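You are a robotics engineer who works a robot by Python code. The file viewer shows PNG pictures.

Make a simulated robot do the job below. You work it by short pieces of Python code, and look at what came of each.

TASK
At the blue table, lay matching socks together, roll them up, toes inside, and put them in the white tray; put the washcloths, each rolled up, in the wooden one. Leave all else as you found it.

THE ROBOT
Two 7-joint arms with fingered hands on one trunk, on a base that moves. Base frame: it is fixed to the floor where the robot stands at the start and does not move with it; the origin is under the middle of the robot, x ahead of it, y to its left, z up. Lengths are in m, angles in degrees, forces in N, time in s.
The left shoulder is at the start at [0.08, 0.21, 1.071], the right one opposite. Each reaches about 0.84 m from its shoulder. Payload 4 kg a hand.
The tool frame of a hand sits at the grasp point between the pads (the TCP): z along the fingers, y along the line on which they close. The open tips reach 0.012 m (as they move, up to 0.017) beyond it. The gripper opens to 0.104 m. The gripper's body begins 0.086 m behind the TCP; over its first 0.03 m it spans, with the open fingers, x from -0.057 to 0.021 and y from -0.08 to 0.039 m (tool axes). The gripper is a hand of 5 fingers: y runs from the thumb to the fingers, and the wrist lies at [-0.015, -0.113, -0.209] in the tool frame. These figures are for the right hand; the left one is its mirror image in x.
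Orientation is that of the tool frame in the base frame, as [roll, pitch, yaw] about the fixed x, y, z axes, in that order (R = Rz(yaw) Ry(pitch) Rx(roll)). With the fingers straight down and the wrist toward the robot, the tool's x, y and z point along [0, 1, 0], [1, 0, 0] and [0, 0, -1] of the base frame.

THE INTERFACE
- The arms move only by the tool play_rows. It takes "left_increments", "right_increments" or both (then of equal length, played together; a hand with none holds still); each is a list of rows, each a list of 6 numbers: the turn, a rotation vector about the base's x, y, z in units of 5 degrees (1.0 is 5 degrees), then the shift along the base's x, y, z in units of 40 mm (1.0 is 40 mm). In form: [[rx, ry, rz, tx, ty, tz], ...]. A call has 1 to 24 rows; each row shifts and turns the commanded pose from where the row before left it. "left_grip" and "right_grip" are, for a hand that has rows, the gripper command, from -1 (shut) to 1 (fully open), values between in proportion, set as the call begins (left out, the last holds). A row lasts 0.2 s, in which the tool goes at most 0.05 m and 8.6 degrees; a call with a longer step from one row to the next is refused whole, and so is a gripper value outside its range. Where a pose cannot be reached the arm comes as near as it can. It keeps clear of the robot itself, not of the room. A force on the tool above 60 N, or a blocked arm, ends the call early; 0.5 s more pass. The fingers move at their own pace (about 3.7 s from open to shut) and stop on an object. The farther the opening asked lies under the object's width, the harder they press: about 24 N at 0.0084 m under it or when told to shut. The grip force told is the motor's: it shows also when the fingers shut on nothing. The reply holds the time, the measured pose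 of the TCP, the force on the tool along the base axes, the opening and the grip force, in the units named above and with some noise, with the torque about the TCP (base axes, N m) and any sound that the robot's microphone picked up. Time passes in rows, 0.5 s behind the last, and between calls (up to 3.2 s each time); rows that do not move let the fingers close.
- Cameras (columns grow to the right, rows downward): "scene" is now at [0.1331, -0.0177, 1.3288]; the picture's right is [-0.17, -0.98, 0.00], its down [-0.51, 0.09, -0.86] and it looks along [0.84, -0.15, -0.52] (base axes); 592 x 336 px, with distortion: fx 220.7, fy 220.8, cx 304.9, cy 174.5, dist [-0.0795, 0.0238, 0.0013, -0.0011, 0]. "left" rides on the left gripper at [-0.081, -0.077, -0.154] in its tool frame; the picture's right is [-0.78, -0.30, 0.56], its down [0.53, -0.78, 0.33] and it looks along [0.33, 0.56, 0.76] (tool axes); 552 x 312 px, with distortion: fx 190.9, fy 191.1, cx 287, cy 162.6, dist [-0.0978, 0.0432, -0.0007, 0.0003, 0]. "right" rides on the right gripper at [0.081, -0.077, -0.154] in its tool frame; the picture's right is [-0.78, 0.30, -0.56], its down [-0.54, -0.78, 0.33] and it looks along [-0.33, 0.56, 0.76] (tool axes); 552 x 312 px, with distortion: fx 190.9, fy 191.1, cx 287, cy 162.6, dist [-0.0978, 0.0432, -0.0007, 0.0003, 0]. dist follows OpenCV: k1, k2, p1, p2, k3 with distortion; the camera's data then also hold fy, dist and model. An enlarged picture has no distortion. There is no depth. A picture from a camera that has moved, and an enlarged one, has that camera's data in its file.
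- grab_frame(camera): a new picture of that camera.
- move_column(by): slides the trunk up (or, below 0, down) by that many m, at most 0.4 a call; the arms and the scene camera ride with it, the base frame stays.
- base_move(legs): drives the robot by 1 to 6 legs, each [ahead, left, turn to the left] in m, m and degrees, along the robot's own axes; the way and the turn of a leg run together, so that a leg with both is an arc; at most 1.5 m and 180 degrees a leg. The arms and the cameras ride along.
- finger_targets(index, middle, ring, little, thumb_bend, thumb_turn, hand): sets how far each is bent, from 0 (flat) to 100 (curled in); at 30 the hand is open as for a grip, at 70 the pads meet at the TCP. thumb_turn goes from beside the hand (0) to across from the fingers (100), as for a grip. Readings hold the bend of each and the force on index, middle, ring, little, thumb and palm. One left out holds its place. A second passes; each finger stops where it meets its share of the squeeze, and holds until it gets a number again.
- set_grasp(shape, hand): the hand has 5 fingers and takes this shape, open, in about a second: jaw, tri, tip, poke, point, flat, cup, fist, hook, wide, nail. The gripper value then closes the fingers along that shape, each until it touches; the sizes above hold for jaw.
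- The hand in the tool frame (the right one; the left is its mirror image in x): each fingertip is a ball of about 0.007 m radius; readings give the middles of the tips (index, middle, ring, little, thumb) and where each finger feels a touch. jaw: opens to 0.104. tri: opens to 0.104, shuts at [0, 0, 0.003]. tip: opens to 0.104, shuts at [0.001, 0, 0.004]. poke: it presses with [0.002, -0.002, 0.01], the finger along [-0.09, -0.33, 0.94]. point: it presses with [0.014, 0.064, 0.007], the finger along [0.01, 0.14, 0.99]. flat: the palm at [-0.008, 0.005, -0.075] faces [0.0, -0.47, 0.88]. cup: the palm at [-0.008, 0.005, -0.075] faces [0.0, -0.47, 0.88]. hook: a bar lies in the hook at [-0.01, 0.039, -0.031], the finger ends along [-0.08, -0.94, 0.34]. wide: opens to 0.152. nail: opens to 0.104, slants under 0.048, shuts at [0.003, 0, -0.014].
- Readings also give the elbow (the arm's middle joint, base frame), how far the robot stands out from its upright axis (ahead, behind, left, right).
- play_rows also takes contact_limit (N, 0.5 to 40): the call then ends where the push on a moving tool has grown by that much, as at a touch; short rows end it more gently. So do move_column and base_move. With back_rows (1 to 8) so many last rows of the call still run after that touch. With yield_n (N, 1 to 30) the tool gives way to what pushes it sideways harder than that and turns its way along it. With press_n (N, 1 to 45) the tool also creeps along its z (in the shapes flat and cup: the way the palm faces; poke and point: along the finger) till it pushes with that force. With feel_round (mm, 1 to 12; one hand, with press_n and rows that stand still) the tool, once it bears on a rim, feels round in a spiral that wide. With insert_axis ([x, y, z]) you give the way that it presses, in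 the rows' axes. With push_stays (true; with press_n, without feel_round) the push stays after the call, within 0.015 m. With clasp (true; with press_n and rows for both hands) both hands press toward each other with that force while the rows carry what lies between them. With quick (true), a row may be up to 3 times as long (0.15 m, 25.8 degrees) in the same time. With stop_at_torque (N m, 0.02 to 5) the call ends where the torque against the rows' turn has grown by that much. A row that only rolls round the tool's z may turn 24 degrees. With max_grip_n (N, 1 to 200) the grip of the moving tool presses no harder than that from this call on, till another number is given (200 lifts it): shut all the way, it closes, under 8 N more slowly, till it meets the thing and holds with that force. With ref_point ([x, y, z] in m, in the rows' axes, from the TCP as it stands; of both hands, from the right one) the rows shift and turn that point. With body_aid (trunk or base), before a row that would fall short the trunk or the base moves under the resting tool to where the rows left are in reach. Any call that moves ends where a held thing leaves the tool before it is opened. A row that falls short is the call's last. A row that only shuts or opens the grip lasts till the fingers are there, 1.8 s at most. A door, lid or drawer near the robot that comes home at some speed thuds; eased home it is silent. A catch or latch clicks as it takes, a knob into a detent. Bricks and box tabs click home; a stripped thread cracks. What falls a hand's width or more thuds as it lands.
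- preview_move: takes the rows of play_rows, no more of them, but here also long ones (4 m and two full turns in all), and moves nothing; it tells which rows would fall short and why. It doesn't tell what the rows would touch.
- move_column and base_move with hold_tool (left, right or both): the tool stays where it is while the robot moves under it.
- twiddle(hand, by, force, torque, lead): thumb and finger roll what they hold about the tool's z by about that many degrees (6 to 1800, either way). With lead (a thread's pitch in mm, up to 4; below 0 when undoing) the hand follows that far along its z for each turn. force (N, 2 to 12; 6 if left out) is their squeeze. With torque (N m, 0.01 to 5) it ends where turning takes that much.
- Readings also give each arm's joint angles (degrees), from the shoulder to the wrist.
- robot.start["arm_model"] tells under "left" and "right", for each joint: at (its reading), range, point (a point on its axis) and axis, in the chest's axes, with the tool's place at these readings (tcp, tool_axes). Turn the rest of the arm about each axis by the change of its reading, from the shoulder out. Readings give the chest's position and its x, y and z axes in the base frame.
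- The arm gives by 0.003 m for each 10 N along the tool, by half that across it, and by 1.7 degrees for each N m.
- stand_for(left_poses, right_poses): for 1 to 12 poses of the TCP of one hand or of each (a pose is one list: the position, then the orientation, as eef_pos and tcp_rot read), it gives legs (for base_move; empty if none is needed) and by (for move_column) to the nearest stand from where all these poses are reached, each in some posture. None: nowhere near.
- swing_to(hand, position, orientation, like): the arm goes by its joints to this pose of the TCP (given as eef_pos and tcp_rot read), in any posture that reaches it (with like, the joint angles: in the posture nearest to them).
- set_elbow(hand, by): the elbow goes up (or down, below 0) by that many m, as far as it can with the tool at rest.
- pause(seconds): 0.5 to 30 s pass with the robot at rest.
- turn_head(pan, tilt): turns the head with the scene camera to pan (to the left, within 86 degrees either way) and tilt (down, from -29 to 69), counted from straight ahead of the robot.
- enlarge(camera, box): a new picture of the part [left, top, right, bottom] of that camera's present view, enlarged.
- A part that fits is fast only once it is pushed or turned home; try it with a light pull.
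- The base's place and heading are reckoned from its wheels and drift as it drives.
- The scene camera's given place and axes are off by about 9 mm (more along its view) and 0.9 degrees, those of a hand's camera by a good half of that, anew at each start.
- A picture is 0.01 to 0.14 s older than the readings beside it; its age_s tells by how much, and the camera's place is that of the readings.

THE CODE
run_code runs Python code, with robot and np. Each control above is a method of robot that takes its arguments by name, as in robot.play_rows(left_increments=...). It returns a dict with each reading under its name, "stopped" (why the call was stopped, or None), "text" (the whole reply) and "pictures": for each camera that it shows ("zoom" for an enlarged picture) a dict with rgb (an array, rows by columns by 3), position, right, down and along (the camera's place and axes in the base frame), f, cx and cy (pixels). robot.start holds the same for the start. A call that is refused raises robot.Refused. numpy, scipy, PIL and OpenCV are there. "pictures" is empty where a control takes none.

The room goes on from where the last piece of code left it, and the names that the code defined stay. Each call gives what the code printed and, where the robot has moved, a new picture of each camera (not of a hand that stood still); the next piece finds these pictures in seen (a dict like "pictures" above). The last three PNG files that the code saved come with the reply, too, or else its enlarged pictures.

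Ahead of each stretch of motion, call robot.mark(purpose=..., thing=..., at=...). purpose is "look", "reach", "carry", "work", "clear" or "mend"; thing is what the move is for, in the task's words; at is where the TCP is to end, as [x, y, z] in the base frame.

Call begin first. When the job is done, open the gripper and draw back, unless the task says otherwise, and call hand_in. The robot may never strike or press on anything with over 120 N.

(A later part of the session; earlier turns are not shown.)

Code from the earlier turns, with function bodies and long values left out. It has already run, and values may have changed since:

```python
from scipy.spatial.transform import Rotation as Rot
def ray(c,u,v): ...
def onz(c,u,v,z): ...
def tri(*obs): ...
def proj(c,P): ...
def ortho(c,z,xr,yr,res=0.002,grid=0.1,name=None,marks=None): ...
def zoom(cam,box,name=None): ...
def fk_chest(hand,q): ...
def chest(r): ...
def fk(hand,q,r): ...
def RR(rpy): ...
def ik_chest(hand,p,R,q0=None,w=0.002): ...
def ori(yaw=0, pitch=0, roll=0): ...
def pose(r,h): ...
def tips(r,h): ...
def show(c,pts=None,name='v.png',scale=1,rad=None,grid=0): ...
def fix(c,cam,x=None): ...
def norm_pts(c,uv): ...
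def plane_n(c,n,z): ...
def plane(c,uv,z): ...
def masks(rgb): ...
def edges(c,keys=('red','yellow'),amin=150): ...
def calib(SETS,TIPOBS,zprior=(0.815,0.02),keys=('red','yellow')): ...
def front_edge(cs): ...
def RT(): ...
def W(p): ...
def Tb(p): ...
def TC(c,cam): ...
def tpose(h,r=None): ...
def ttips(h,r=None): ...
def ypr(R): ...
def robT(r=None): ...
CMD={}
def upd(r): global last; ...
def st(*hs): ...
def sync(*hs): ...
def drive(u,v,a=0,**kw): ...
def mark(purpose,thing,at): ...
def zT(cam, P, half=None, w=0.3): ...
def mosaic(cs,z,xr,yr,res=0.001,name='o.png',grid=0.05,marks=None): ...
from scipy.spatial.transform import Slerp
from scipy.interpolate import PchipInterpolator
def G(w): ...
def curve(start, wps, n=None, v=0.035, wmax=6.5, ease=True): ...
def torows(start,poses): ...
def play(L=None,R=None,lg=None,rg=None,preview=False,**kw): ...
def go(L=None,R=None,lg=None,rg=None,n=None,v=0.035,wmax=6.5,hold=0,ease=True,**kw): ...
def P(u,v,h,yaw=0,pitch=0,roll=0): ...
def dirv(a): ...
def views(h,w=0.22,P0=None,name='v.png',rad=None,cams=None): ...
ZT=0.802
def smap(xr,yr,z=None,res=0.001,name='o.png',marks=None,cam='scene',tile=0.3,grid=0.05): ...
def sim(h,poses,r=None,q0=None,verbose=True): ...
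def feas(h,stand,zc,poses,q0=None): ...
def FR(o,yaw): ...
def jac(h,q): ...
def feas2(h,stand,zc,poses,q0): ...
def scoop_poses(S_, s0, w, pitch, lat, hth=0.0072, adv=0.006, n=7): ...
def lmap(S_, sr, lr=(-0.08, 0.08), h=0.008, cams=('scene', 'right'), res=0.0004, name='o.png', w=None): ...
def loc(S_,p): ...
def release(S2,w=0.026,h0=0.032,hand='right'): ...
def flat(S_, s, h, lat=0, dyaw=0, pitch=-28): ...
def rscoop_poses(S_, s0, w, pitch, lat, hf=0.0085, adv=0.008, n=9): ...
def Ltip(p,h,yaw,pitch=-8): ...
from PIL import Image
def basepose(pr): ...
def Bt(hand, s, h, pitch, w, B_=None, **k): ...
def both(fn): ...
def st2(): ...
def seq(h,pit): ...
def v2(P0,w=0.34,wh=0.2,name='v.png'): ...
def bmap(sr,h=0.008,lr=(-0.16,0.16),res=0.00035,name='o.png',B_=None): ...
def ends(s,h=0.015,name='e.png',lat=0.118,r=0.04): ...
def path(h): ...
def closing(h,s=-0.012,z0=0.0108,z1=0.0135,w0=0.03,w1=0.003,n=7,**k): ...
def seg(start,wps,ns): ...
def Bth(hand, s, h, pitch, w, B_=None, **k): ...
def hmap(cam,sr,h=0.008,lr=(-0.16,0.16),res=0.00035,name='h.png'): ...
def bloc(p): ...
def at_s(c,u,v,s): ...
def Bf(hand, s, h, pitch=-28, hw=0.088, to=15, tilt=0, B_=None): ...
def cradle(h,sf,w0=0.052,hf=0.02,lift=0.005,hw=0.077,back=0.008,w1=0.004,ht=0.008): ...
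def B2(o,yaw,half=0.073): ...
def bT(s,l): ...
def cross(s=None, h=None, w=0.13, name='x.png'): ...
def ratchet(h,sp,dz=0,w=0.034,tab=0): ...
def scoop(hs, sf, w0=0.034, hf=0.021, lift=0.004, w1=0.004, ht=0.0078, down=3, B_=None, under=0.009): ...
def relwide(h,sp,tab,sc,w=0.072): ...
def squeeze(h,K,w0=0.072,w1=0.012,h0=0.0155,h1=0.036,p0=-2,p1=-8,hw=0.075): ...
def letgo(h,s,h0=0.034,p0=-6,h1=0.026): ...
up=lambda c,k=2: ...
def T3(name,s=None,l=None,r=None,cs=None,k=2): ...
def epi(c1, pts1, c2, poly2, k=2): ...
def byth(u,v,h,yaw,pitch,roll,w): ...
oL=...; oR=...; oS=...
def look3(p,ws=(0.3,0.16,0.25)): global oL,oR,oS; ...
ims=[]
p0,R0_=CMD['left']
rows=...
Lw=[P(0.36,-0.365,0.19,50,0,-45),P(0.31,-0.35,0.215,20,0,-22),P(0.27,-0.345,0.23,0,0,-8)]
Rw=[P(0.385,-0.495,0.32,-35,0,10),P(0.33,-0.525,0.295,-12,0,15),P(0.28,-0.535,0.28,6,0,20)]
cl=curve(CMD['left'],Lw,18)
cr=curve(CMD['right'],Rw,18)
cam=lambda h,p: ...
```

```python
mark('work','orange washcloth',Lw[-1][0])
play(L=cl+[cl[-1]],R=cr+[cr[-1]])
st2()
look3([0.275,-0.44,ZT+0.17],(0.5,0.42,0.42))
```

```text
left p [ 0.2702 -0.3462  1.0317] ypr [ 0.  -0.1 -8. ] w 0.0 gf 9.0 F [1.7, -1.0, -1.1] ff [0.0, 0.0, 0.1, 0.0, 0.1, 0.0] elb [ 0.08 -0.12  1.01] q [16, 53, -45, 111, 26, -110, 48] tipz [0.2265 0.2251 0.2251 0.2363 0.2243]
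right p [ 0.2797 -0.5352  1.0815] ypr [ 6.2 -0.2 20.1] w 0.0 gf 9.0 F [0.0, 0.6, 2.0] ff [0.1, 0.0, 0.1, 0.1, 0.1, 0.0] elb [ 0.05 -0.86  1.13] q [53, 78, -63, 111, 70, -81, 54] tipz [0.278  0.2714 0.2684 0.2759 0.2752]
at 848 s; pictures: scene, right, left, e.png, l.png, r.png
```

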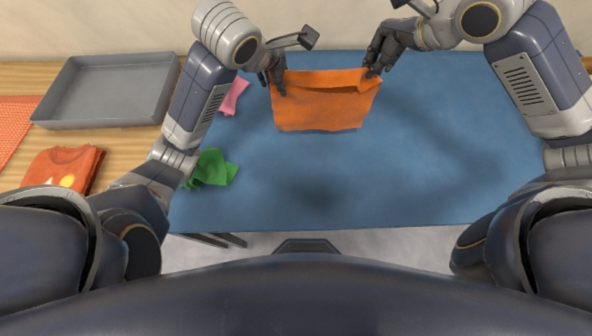

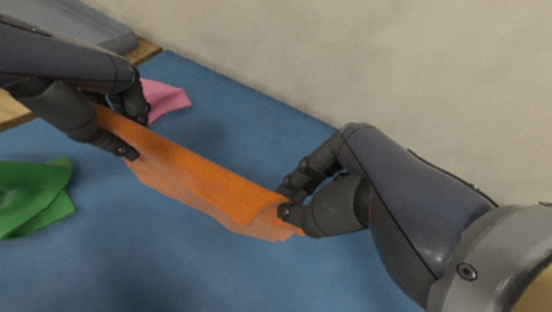

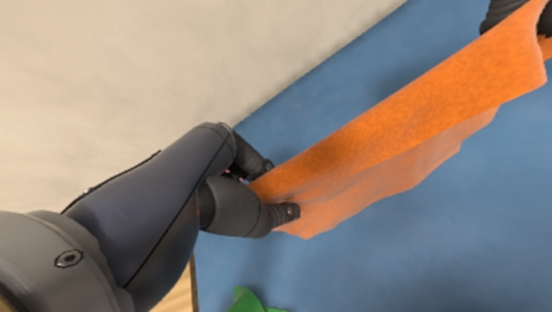

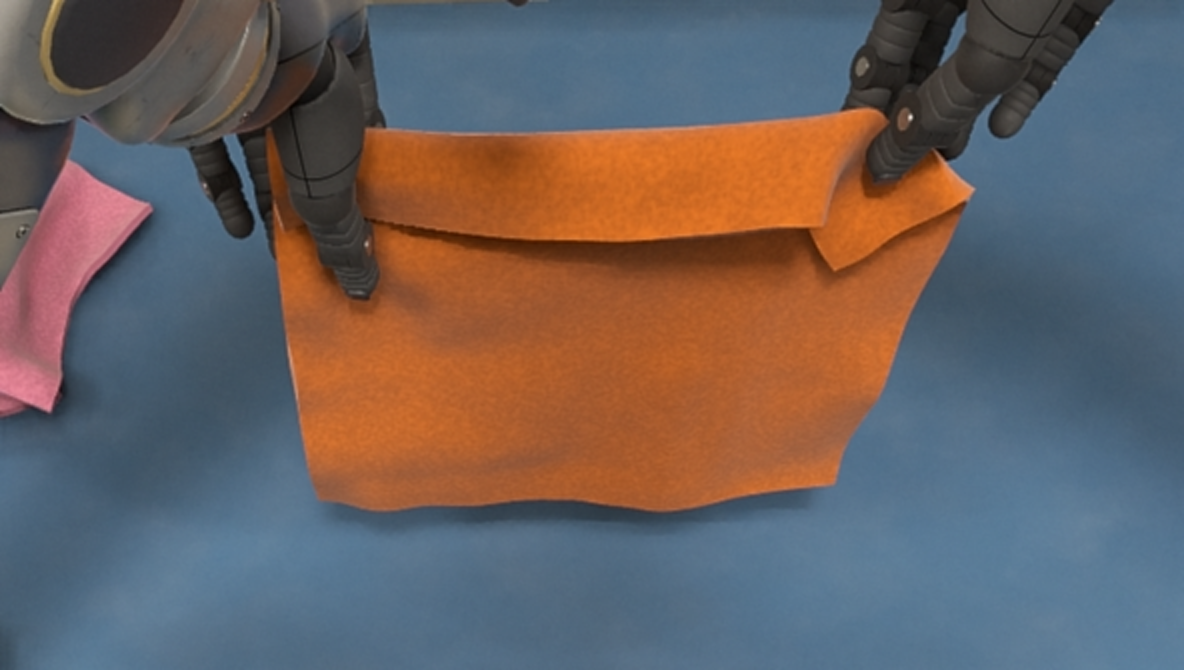

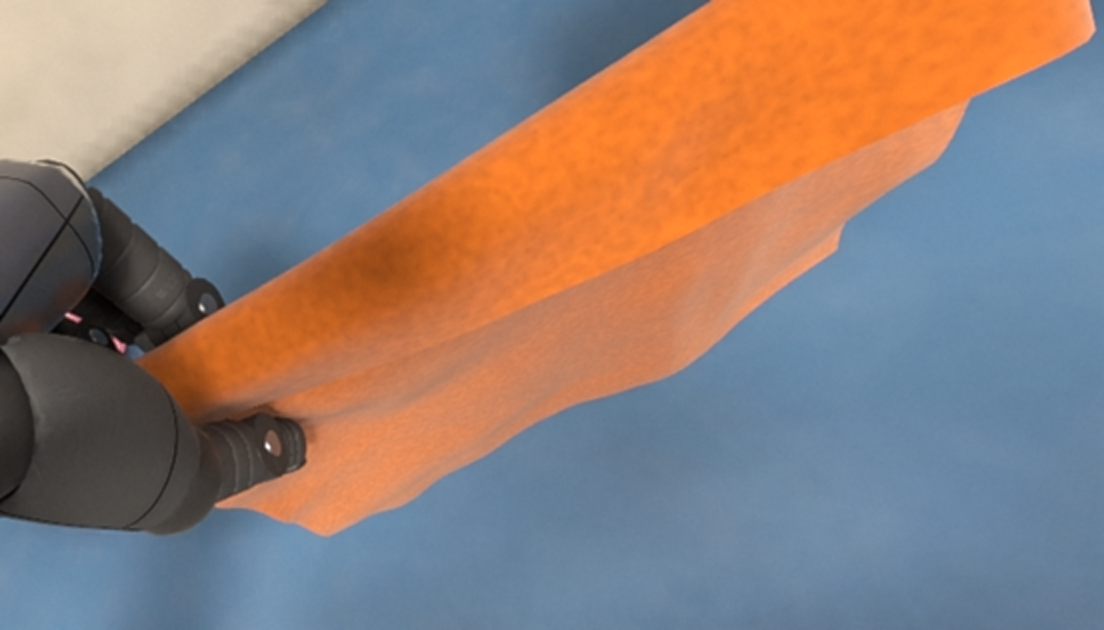

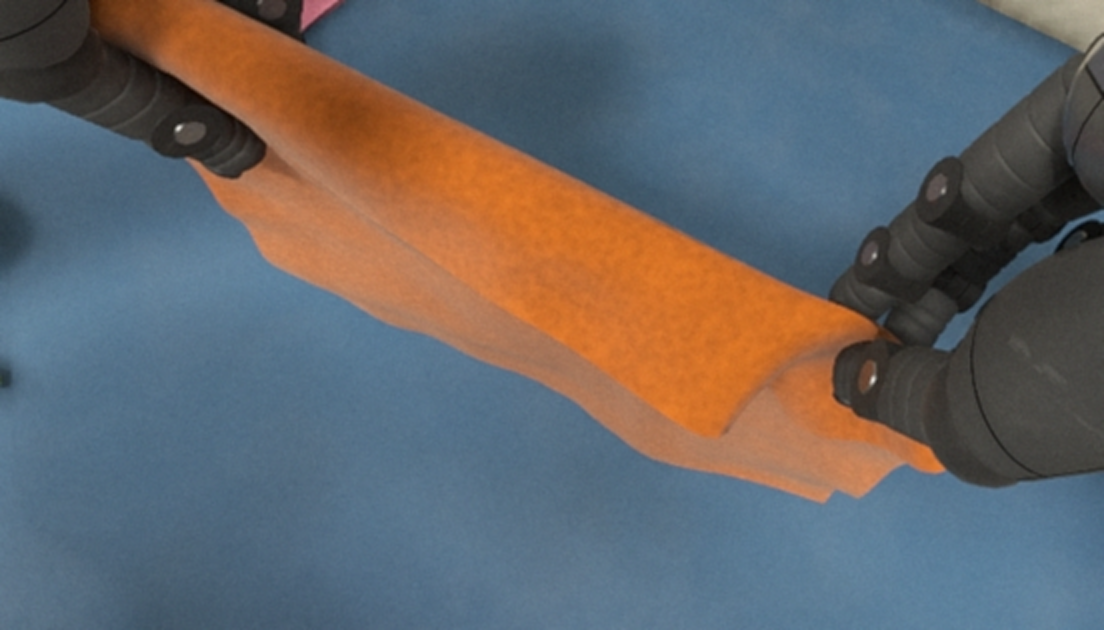

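```python
T3('BL',(320,500),(325,535),(265,260));T3('BR',(835,487),(838,245),(825,500));T3('A',(835,270),None,None) if 0 else None
T3('flapR',(825,226),(1093,35),(722,435))
```

```text
BL (array([ 0.2499, -0.3119,  0.9059]), [0.0103, 0.0039, 0.0071])
BR (array([ 0.282 , -0.5677,  0.8712]), [0.001, 0.0011, 0.0005])
flapR (array([ 0.2395, -0.5139,  1.0735]), [0.0005, 0.0008, 0.0003])
at 848 s; pictures: none, as the robot has not moved
```

```python
Lw=[P(0.225,-0.345,0.178,-2,3,-8),P(0.25,-0.344,0.135,-2,10,-8),P(0.31,-0.342,0.078,-1,22,-9),P(0.355,-0.34,0.042,0,31,-10),P(0.375,-0.339,0.028,0,35,-10)]
Rw=[P(0.235,-0.537,0.228,6,2,20),P(0.262,-0.536,0.183,6,6,19),P(0.335,-0.533,0.115,6,12,16),P(0.40,-0.53,0.052,6,18,13),P(0.428,-0.528,0.024,6,20,12)]
def sync2(Lw,Rw,ns):
    # both hands pass their waypoints together; ns rows between waypoints
    s=np.r_[0,np.cumsum(ns)];t=np.arange(1,s[-1]+1);out=[]
    for h,w in (('left',Lw),('right',Rw)):
        w=[CMD[h]]+list(w);out.append(list(zip(PchipInterpolator(s,np.array([a[0] for a in w]))(t),Slerp(s,Rot.from_matrix(np.array([a[1] for a in w])))(t).as_matrix())))
    return dict(L=out[0],R=out[1])
k=sync2(Lw,Rw,[4,3,4,4,3])
r=play(**k,preview=True)
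if 'every row is in reach' in r['text']:
    mark('carry','orange washcloth',Rw[-1][0]);play(**k);st2()
    look3([0.36,-0.44,ZT+0.02],(0.45,0.3,0.3))
```

```text
every row is in reach
left fingertips at the last pose, as now bent (base frame): [[1.027, -0.343, 0.827], [1.023, -0.326, 0.824], [1.02, -0.309, 0.825], [1.024, -0.29, 0.832], [1.014, -0.339, 0.833]]
right fingertips at the last pose, as now bent (base frame): [[1.107, -0.505, 0.822], [1.112, -0.521, 0.817], [1.112, -0.539, 0.819], [1.12, -0.555, 0.828], [1.095, -0.517, 0.826]]
left p [ 0.3756 -0.3403  0.8298] ypr [ -0.1  35.1 -10. ] w 0.0 gf 9.1 F [0.3, -0.4, 0.8] ff [0.1, 0.0, 0.0, 0.1, 0.0, 0.0] elb [ 0.12 -0.17  1.04] q [2, 61, -41, 38, 42, -86, 26] tipz [0.0264 0.0231 0.023  0.0309 0.0309]
right p [ 0.4272 -0.5276  0.8257] ypr [ 5.9 20.  12. ] w 0.0 gf 8.7 F [-2.5, -0.6, 0.4] ff [0.0, 0.0, 0.0, 0.1, 0.0, 0.1] elb [ 0.13 -0.73  1.08] q [21, 68, -77, 46, 68, -64, 24] tipz [0.0201 0.0156 0.0172 0.026  0.0237]
at 852 s; pictures: scene, right, left, e.png, l.png, r.png
```

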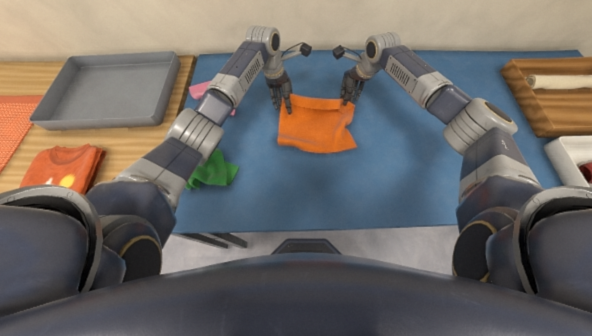

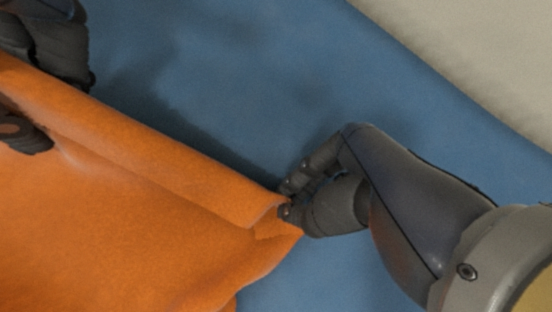

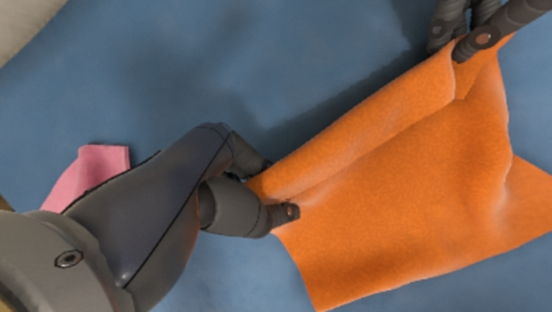

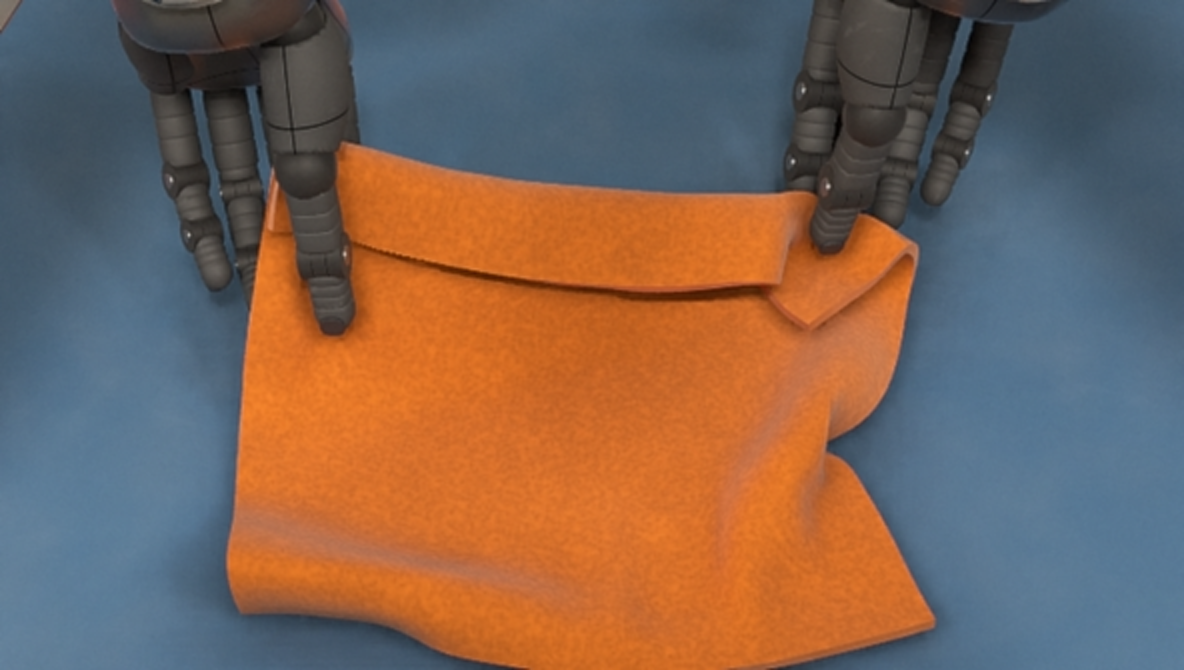

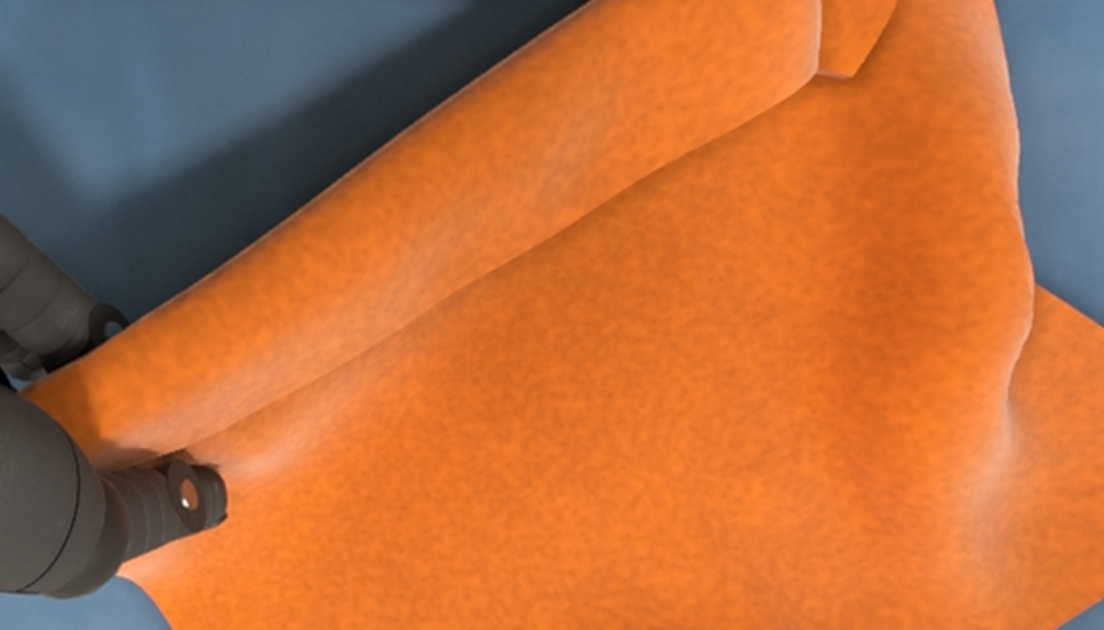

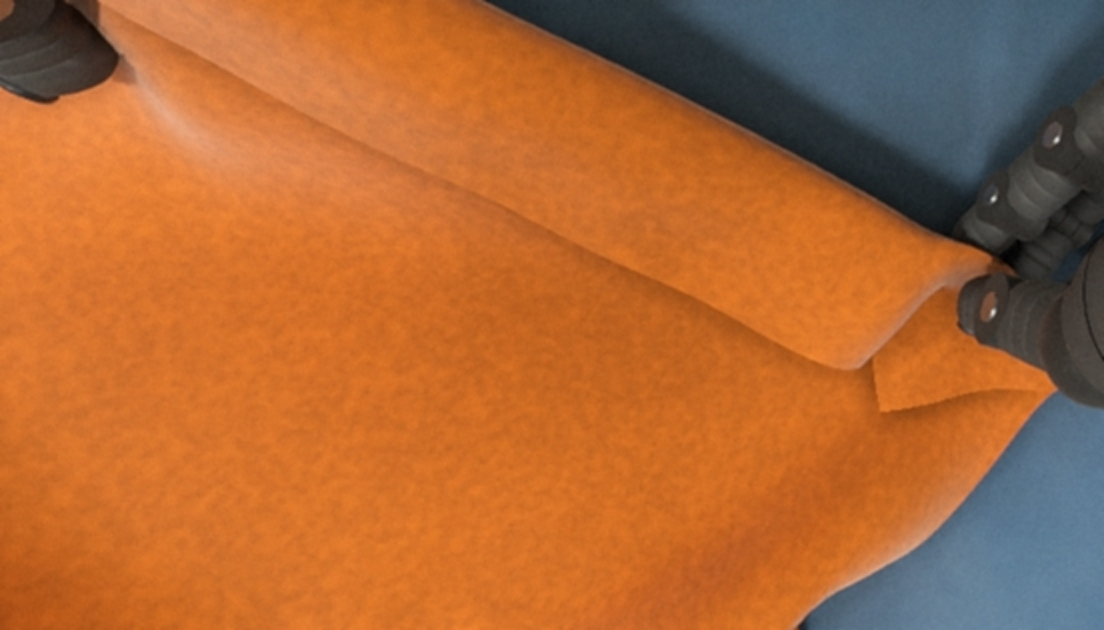

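```python
def relf(th0,yaw,p0,r0,r1,dfw):
    out=[]
    for i in range(1,9):
        w=min(0.045,0.0056*(i-0.3));g=i/8
        out.append(byth(th0[0]+0.008*g,th0[1],th0[2]+(0.018-th0[2])*min(1,g*1.2)**2,yaw,p0*(1-g)**1.3+2*g,r0+(r1-r0)*g,w))
    return out+curve(out[-1],[byth(th0[0]+0.008+0.7*dfw,th0[1],0.02,yaw,-3,r1,0.045),byth(th0[0]+0.008+dfw,th0[1],0.045,yaw,-5,r1,0.045),byth(th0[0]+dfw-0.01,th0[1],0.10,yaw,-3,r1,0.045)],9)
tl=ttips('left')[4]-[0,0,ZT];tr=ttips('right')[4]-[0,0,ZT]
k=dict(L=relf(tl,-2,35,-10,-7,0.075),R=relf(tr,7,20,12,7,0.04))
for h,s in k.items(): print([round((p+R@np.array([(0.011 if h=='L' else -0.011),(min(0.045,0.0056*(i+0.7))+0.015)/2,0.004]))[2]-ZT,3) for i,(p,R) in enumerate(s)])
r=play(**k,preview=True)
if 'every row is in reach' in r['text']:
    mark('clear','orange washcloth',k['R'][-1][0]);play(**k,lg=G(0.045),rg=G(0.045));st2()
    smap((0.15,0.58),(-0.65,-0.23),res=0.0006)
    look3([0.42,-0.44,ZT+0.01],(0.45,0.35,0.35))
    smap((0.15,0.58),(-0.65,-0.23),res=0.0006)
```

```text
[np.float64(0.019), np.float64(0.017), np.float64(0.016), np.float64(0.014), np.float64(0.013), np.float64(0.012), np.float64(0.012), np.float64(0.014), np.float64(0.014), np.float64(0.016), np.float64(0.019), np.float64(0.025), np.float64(0.043), np.float64(0.06), np.float64(0.078), np.float64(0.095), np.float64(0.101)]
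[np.float64(0.015), np.float64(0.014), np.float64(0.014), np.float64(0.013), np.float64(0.013), np.float64(0.013), np.float64(0.013), np.float64(0.014), np.float64(0.014), np.float64(0.017), np.float64(0.023), np.float64(0.039), np.float64(0.055), np.float64(0.069), np.float64(0.084), np.float64(0.096), np.float64(0.101)]
every row is in reach
left fingertips at the last pose, as now bent (base frame): [[1.11, -0.335, 0.904], [1.108, -0.317, 0.901], [1.105, -0.3, 0.902], [1.105, -0.282, 0.913], [1.096, -0.33, 0.901]]
right fingertips at the last pose, as now bent (base frame): [[1.154, -0.496, 0.903], [1.16, -0.513, 0.9], [1.16, -0.531, 0.902], [1.165, -0.546, 0.913], [1.142, -0.509, 0.902]]
left p [ 0.4572 -0.3435  0.9058] ypr [-2.  -2.9 -7. ] w 0.043 gf 0.1 F [-0.6, -0.4, 0.6] ff [0.0, 0.0, 0.0, 0.1, 0.1, 0.0] elb [ 0.09 -0.14  1.01] q [11, 55, -48, 65, 24, -67, 33] tipz [0.1023 0.0994 0.1016 0.1119 0.0997]
right p [ 0.474  -0.5266  0.9058] ypr [ 7.  -3.2  7.1] w 0.0438 gf 0.2 F [-1.7, 0.7, -0.8] ff [0.0, 0.1, 0.0, 0.0, 0.0, 0.0] elb [ 0.12 -0.77  1.1 ] q [29, 71, -80, 65, 52, -52, 36] tipz [0.1028 0.1001 0.1012 0.1121 0.0992]
at 856 s; pictures: scene, right, left, l.png, r.png, o.png
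```

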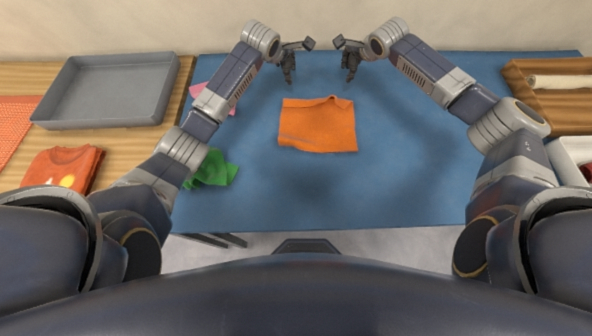

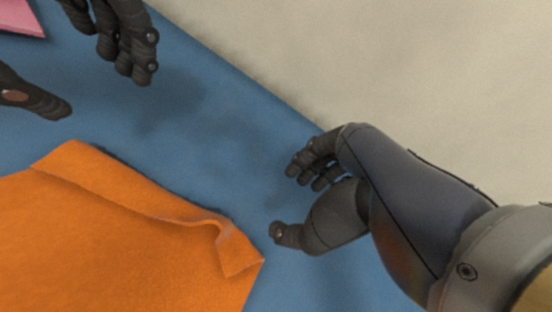

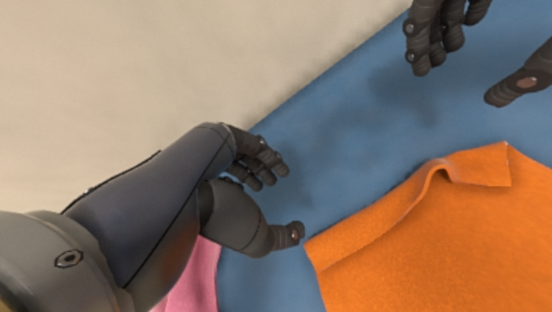

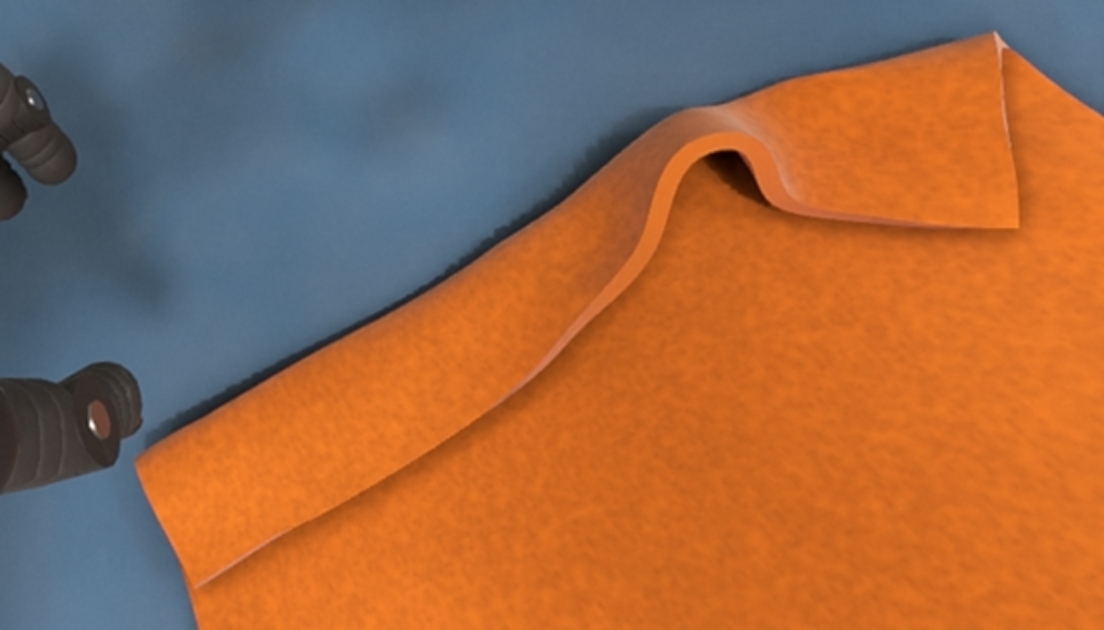

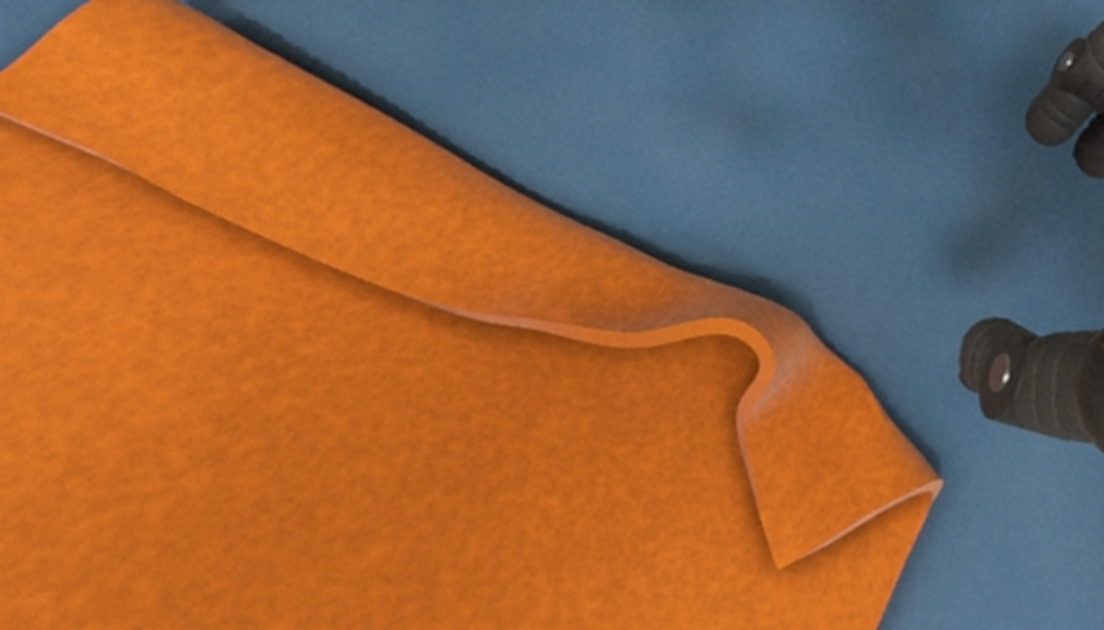

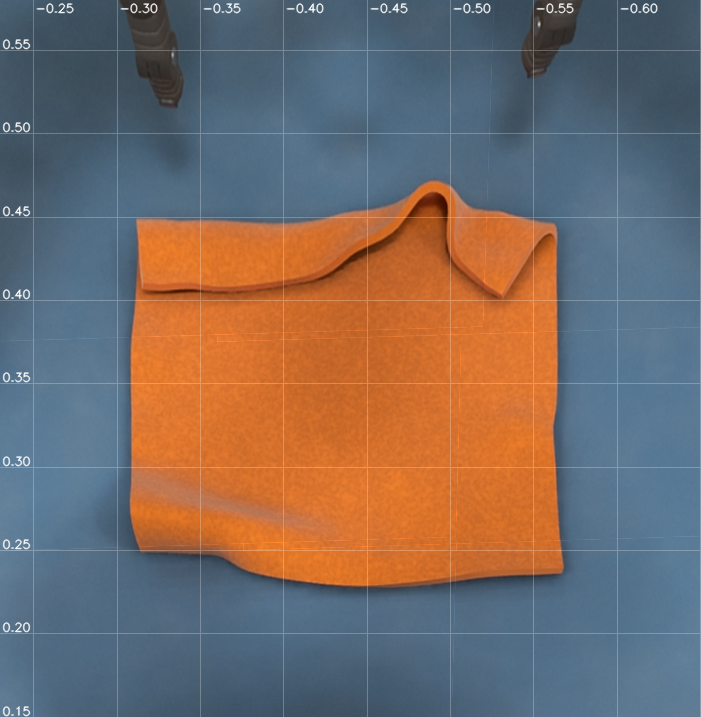

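```python
T3('C',None,(197,585),None) if 0 else None
T3('A',None,(1018,228),(778,568));T3('Afold',None,(998,35),(940,485));T3('arch',None,(722,140),(735,325))
print(onz(oL,98,292,ZT+0.01),onz(oL,68,231,ZT+0.008))
ims=[]
for c in (oL,oR):
    mosaic([c],ZT+0.009,(0.36,0.50),(-0.60,-0.29),0.0004,'t.png',0.02);ims.append(np.array(Image.open('t.png'))[...,:3])
Image.fromarray(np.vstack(ims)).save('o.png')
```

```text
A (array([ 0.3944, -0.5291,  0.8138]), [0.0002, 0.0002])
Afold (array([ 0.4329, -0.5617,  0.8131]), [0.0001, 0.0001])
arch (array([ 0.4274, -0.481 ,  0.8636]), [0.0011, 0.0011])
[ 0.3968 -0.315   0.812 ] [ 0.4348 -0.3093  0.81  ]
at 856 s; pictures: t.png, o.png
```

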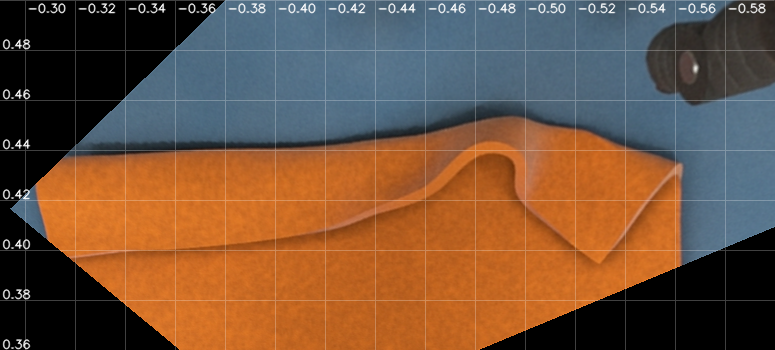

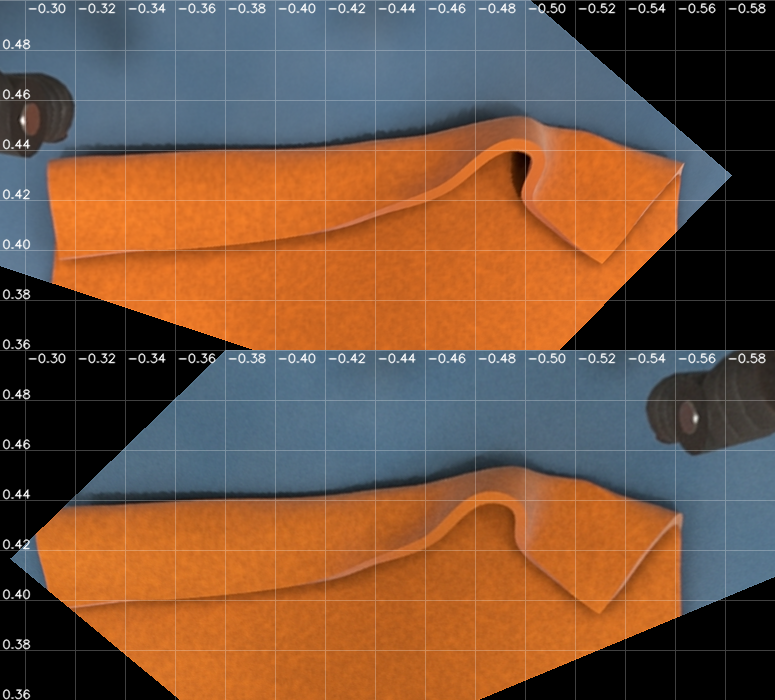

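```python
w=0.045
Lw=[byth(0.385,-0.332,0.04,-8,-16,-7,w),byth(0.378,-0.332,0.0088,-8,-20,-7,w)]
Rw=[byth(0.405,-0.495,0.045,10,-16,7,w),byth(0.398,-0.482,0.015,10,-20,7,w)]
k=sync2(Lw,Rw,[5,3])
r2=curve(Rw[-1],[byth(0.428,-0.484,0.015,10,-22,7,w),byth(0.448,-0.49,0.024,10,-22,7,w),byth(0.458,-0.515,0.022,10,-20,7,w),byth(0.458,-0.543,0.017,10,-18,7,w)],11)
k['R']=k['R']+r2
r=play(**k,preview=True)
if 'every row is in reach' in r['text']:
    mark('work','orange washcloth',r2[-1][0]);play(**k);st2()
    look3([0.43,-0.44,ZT+0.01],(0.4,0.3,0.3))
```

```text
every row is in reach
left fingertips at the last pose, as now bent (base frame): [[1.085, -0.333, 0.831], [1.085, -0.316, 0.829], [1.085, -0.3, 0.831], [1.083, -0.282, 0.841], [1.028, -0.327, 0.81]]
right fingertips at the last pose, as now bent (base frame): [[1.191, -0.499, 0.837], [1.197, -0.515, 0.835], [1.202, -0.532, 0.837], [1.206, -0.548, 0.847], [1.138, -0.524, 0.818]]
left p [ 0.405  -0.3367  0.8243] ypr [ -8.  -19.9  -7.1] w 0.0445 gf 0.1 F [-0.5, -1.5, 2.6] ff [0.0, 0.0, 0.0, 0.0, 0.0, 0.0] elb [-0.03 -0.13  0.93] q [25, 28, -55, 80, 6, -41, 27] tipz [0.0296 0.0267 0.0291 0.0394 0.0089]
right p [ 0.4849 -0.5392  0.8311] ypr [ 10.1 -18.2   6.9] w 0.0438 gf 0.0 F [-2.1, -0.9, -1.2] ff [0.0, 0.0, 0.0, 0.0, 0.2, 0.0] elb [ 0.08 -0.79  1.05] q [35, 61, -91, 64, 31, -26, 47] tipz [0.0359 0.0335 0.0345 0.0454 0.0167]
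at 860 s; pictures: scene, right, left, e.png, l.png, r.png
```

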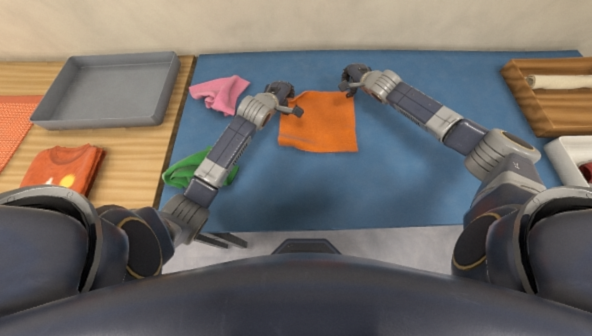

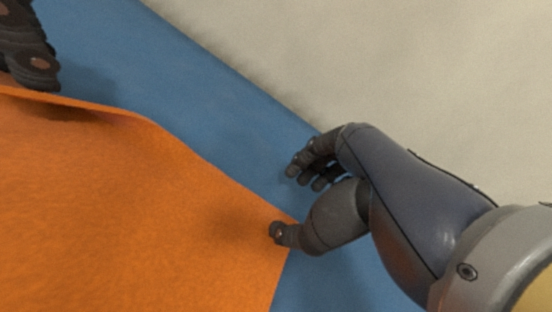

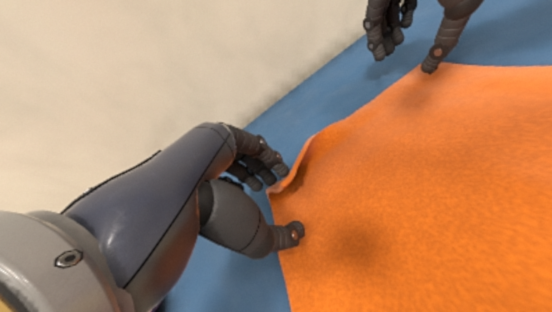

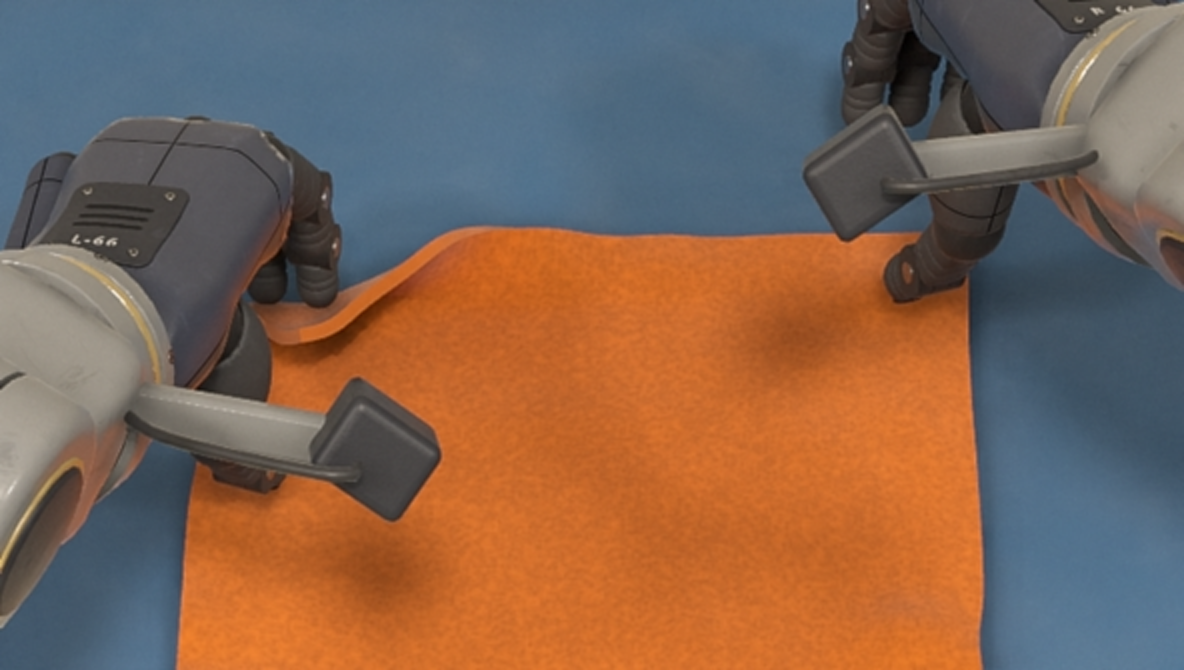

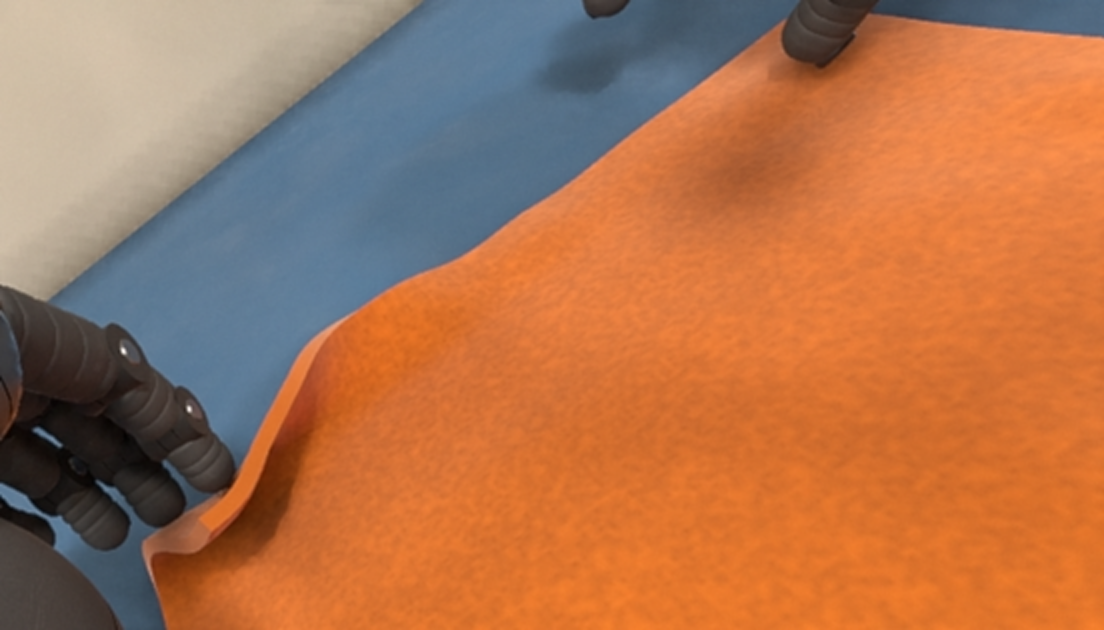

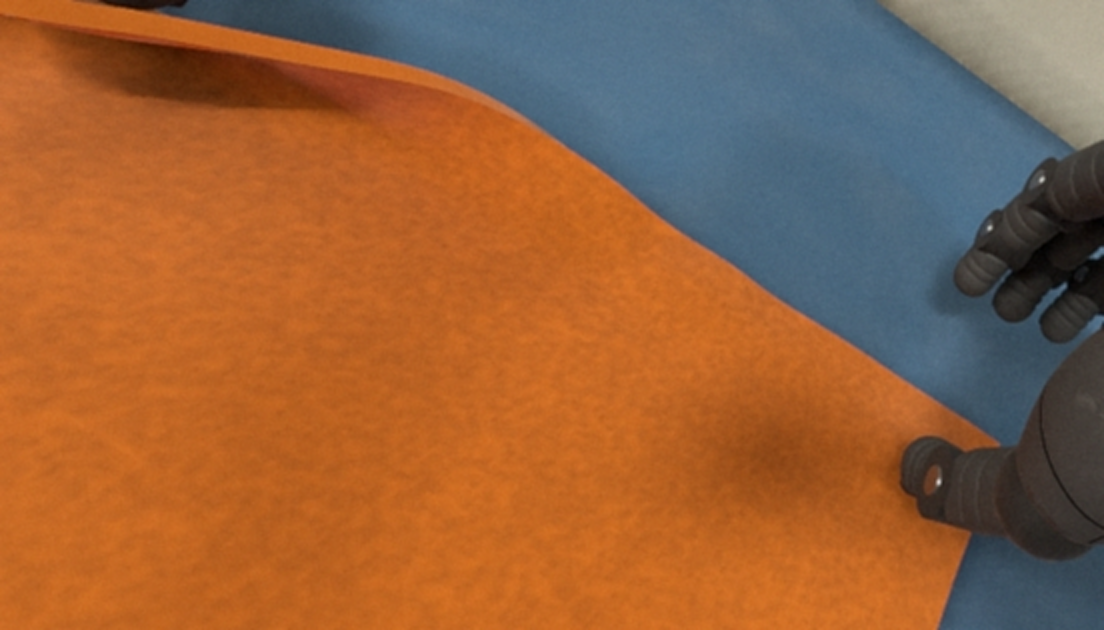

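```python
C=B2((0.478,-0.4355),0.5)
Lw=[byth(0.395,-0.336,0.02,-8,-22,-7,0.045),byth(0.44,-0.348,0.024,-8,-18,-7,0.04),Bt('left',-0.0175,0.04,-4,0.03,C)]
Rw=[byth(0.448,-0.54,0.028,10,-14,7,0.04),byth(0.432,-0.528,0.034,10,-8,7,0.035),Bt('right',-0.0175,0.04,-4,0.03,C)]
k=sync2(Lw,Rw,[2,4,4])
mark('reach','orange washcloth',Lw[-1][0]);play(**k,lg=G(0.03),rg=G(0.03));st2()
B=C
hmap('left',(-0.09,0.04),0.004);a=np.array(Image.open('h.png'));hmap('right',(-0.09,0.04),0.004);b=np.array(Image.open('h.png'))
Image.fromarray(np.vstack([a,b])).save('h.png')
bmap((-0.3,0.05),0.004,(-0.17,0.17),res=0.0005)
```

```text
left p [ 0.4377 -0.3644  0.8442] ypr [-9.6 -4.  -6.1] w 0.0302 gf 0.1 F [-0.1, 0.1, 0.5] ff [0.0, 0.1, 0.0, 0.0, 0.1, 0.0] elb [ 0.07 -0.14  0.99] q [12, 48, -52, 64, 24, -57, 27] tipz [0.0407 0.0386 0.0411 0.0517 0.0379]
right p [ 0.4384 -0.5087  0.844 ] ypr [10.4 -3.8  6.3] w 0.0309 gf 0.0 F [0.3, -0.2, 1.4] ff [0.1, 0.1, 0.0, 0.1, 0.0, 0.1] elb [ 0.11 -0.78  1.09] q [32, 69, -93, 70, 48, -43, 45] tipz [0.0401 0.0389 0.0409 0.0504 0.0371]
at 863 s; pictures: scene, right, left, h.png, o.png
```

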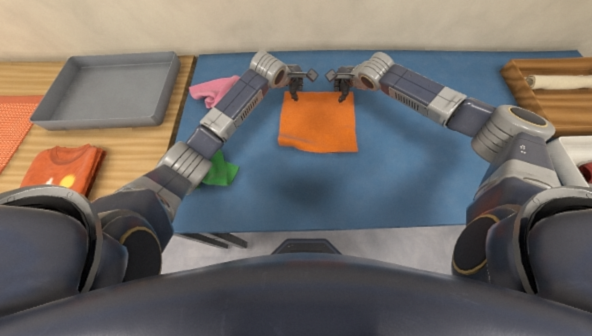

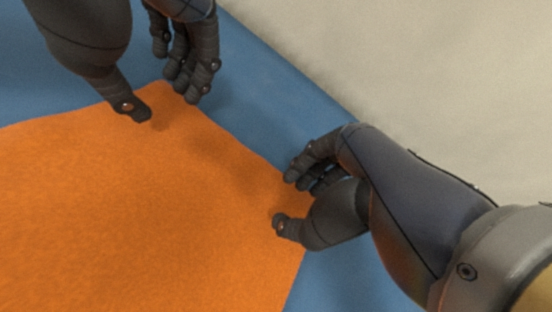

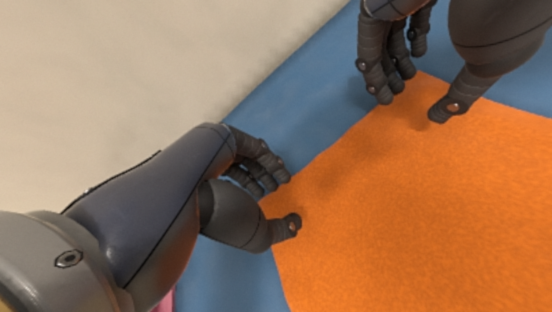

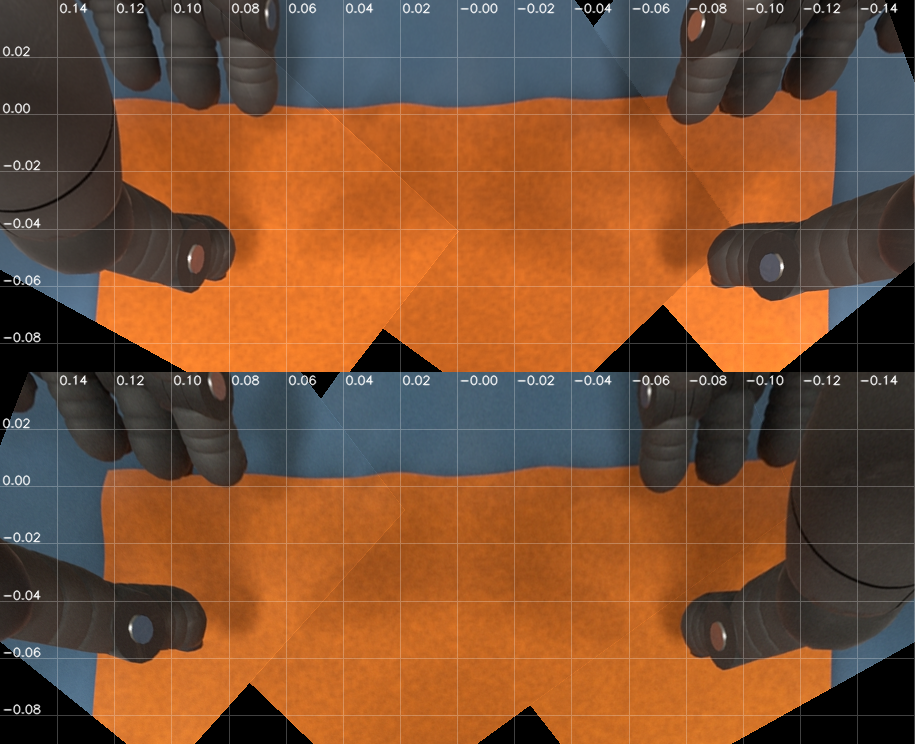

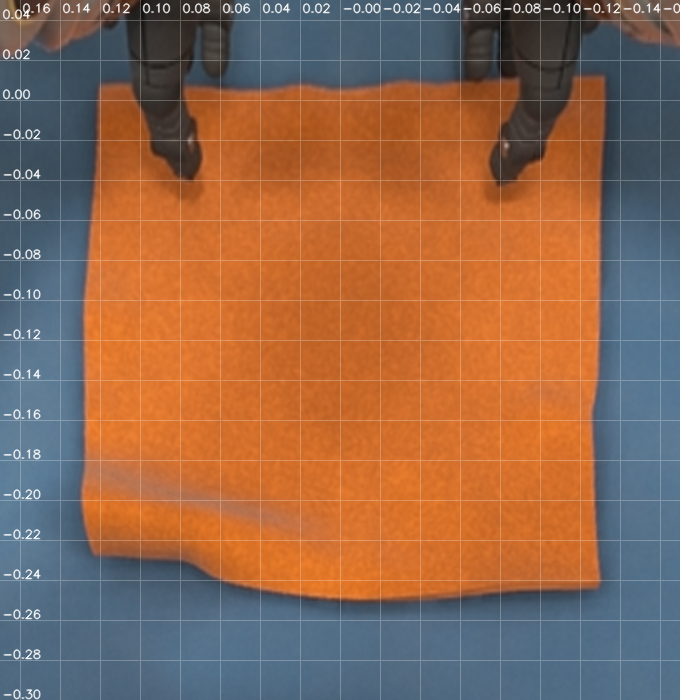

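```python
C=B2((0.4835,-0.439),1.3);B=B2((0.215,-0.44),1.3)
hz={'left':0.0068,'right':0.0074}
mark('reach','orange washcloth',Bt('right',-0.0175,0.0074,-2,0.03,C)[0])
go(**both(lambda h:[Bt(h,-0.0175,hz[h],-2,0.03,C)]),n=4)
st2()
mark('work','orange washcloth',B('right',0.22,0.25)[0])
play(**both(lambda h:[CMD[h]]*7),lg=-1,rg=-1,max_grip_n=9)
st2()
go(**both(lambda h:[C(h,-0.042,0.05,-2),B(h,0.2,0.15,0),B(h,0.215,0.25,0)]),v=0.03)
st2()
look3(B('left',0.215,0.17,hw=0)[0],(0.5,0.36,0.36))
```

```text
left p [ 0.4421 -0.3679  0.8142] ypr [-8.6 -2.1 -6.6] w 0.0307 gf 0.1 F [-0.9, -0.5, 4.3] ff [0.0, 0.0, 0.0, 0.1, 0.1, 0.0] elb [ 0.07 -0.15  0.99] q [9, 48, -51, 57, 25, -53, 27] tipz [0.01   0.0085 0.0101 0.0205 0.0083]
right p [ 0.4447 -0.5126  0.8152] ypr [11.4 -2.2  6.6] w 0.0315 gf 0.0 F [-1.8, 0.0, 5.2] ff [0.0, 0.1, 0.1, 0.0, 0.0, 0.1] elb [ 0.11 -0.77  1.08] q [29, 66, -93, 62, 52, -40, 39] tipz [0.0107 0.0099 0.0114 0.0207 0.0092]
left p [ 0.4427 -0.3688  0.815 ] ypr [-8.7 -2.2 -6.6] w 0.0 gf 8.9 F [-0.7, -0.8, 5.2] ff [0.0, 0.1, 0.0, 0.0, 0.0, 0.0] elb [ 0.07 -0.15  0.99] q [9, 49, -51, 57, 25, -53, 27] tipz [0.0098 0.0079 0.0088 0.0203 0.0088]
right p [ 0.4454 -0.5125  0.8163] ypr [11.4 -2.4  6.6] w 0.0 gf 8.9 F [-1.7, -0.2, 7.0] ff [0.0, 0.1, 0.0, 0.0, 0.0, 0.1] elb [ 0.11 -0.77  1.08] q [29, 67, -93, 62, 52, -40, 39] tipz [0.0106 0.0079 0.0114 0.0213 0.0104]
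left p [ 0.4291 -0.3635  1.052 ] ypr [-8.5 -0.1 -7. ] w 0.0 gf 9.3 F [-0.5, 0.0, -0.3] ff [0.1, 0.0, 0.1, 0.0, 0.0, 0.0] elb [ 0.14 -0.14  1.09] q [9, 71, -44, 70, 37, -86, 30] tipz [0.2466 0.2446 0.2462 0.2569 0.2461]
right p [ 0.432  -0.5085  1.0515] ypr [11.2  0.   7.1] w 0.0 gf 8.7 F [-0.4, 0.6, -0.2] ff [0.1, 0.0, 0.0, 0.0, 0.0, 0.1] elb [ 0.13 -0.79  1.2 ] q [32, 90, -79, 74, 72, -66, 37] tipz [0.2472 0.243  0.2464 0.2561 0.2465]
at 873 s; pictures: scene, right, left, e.png, l.png, r.png
```

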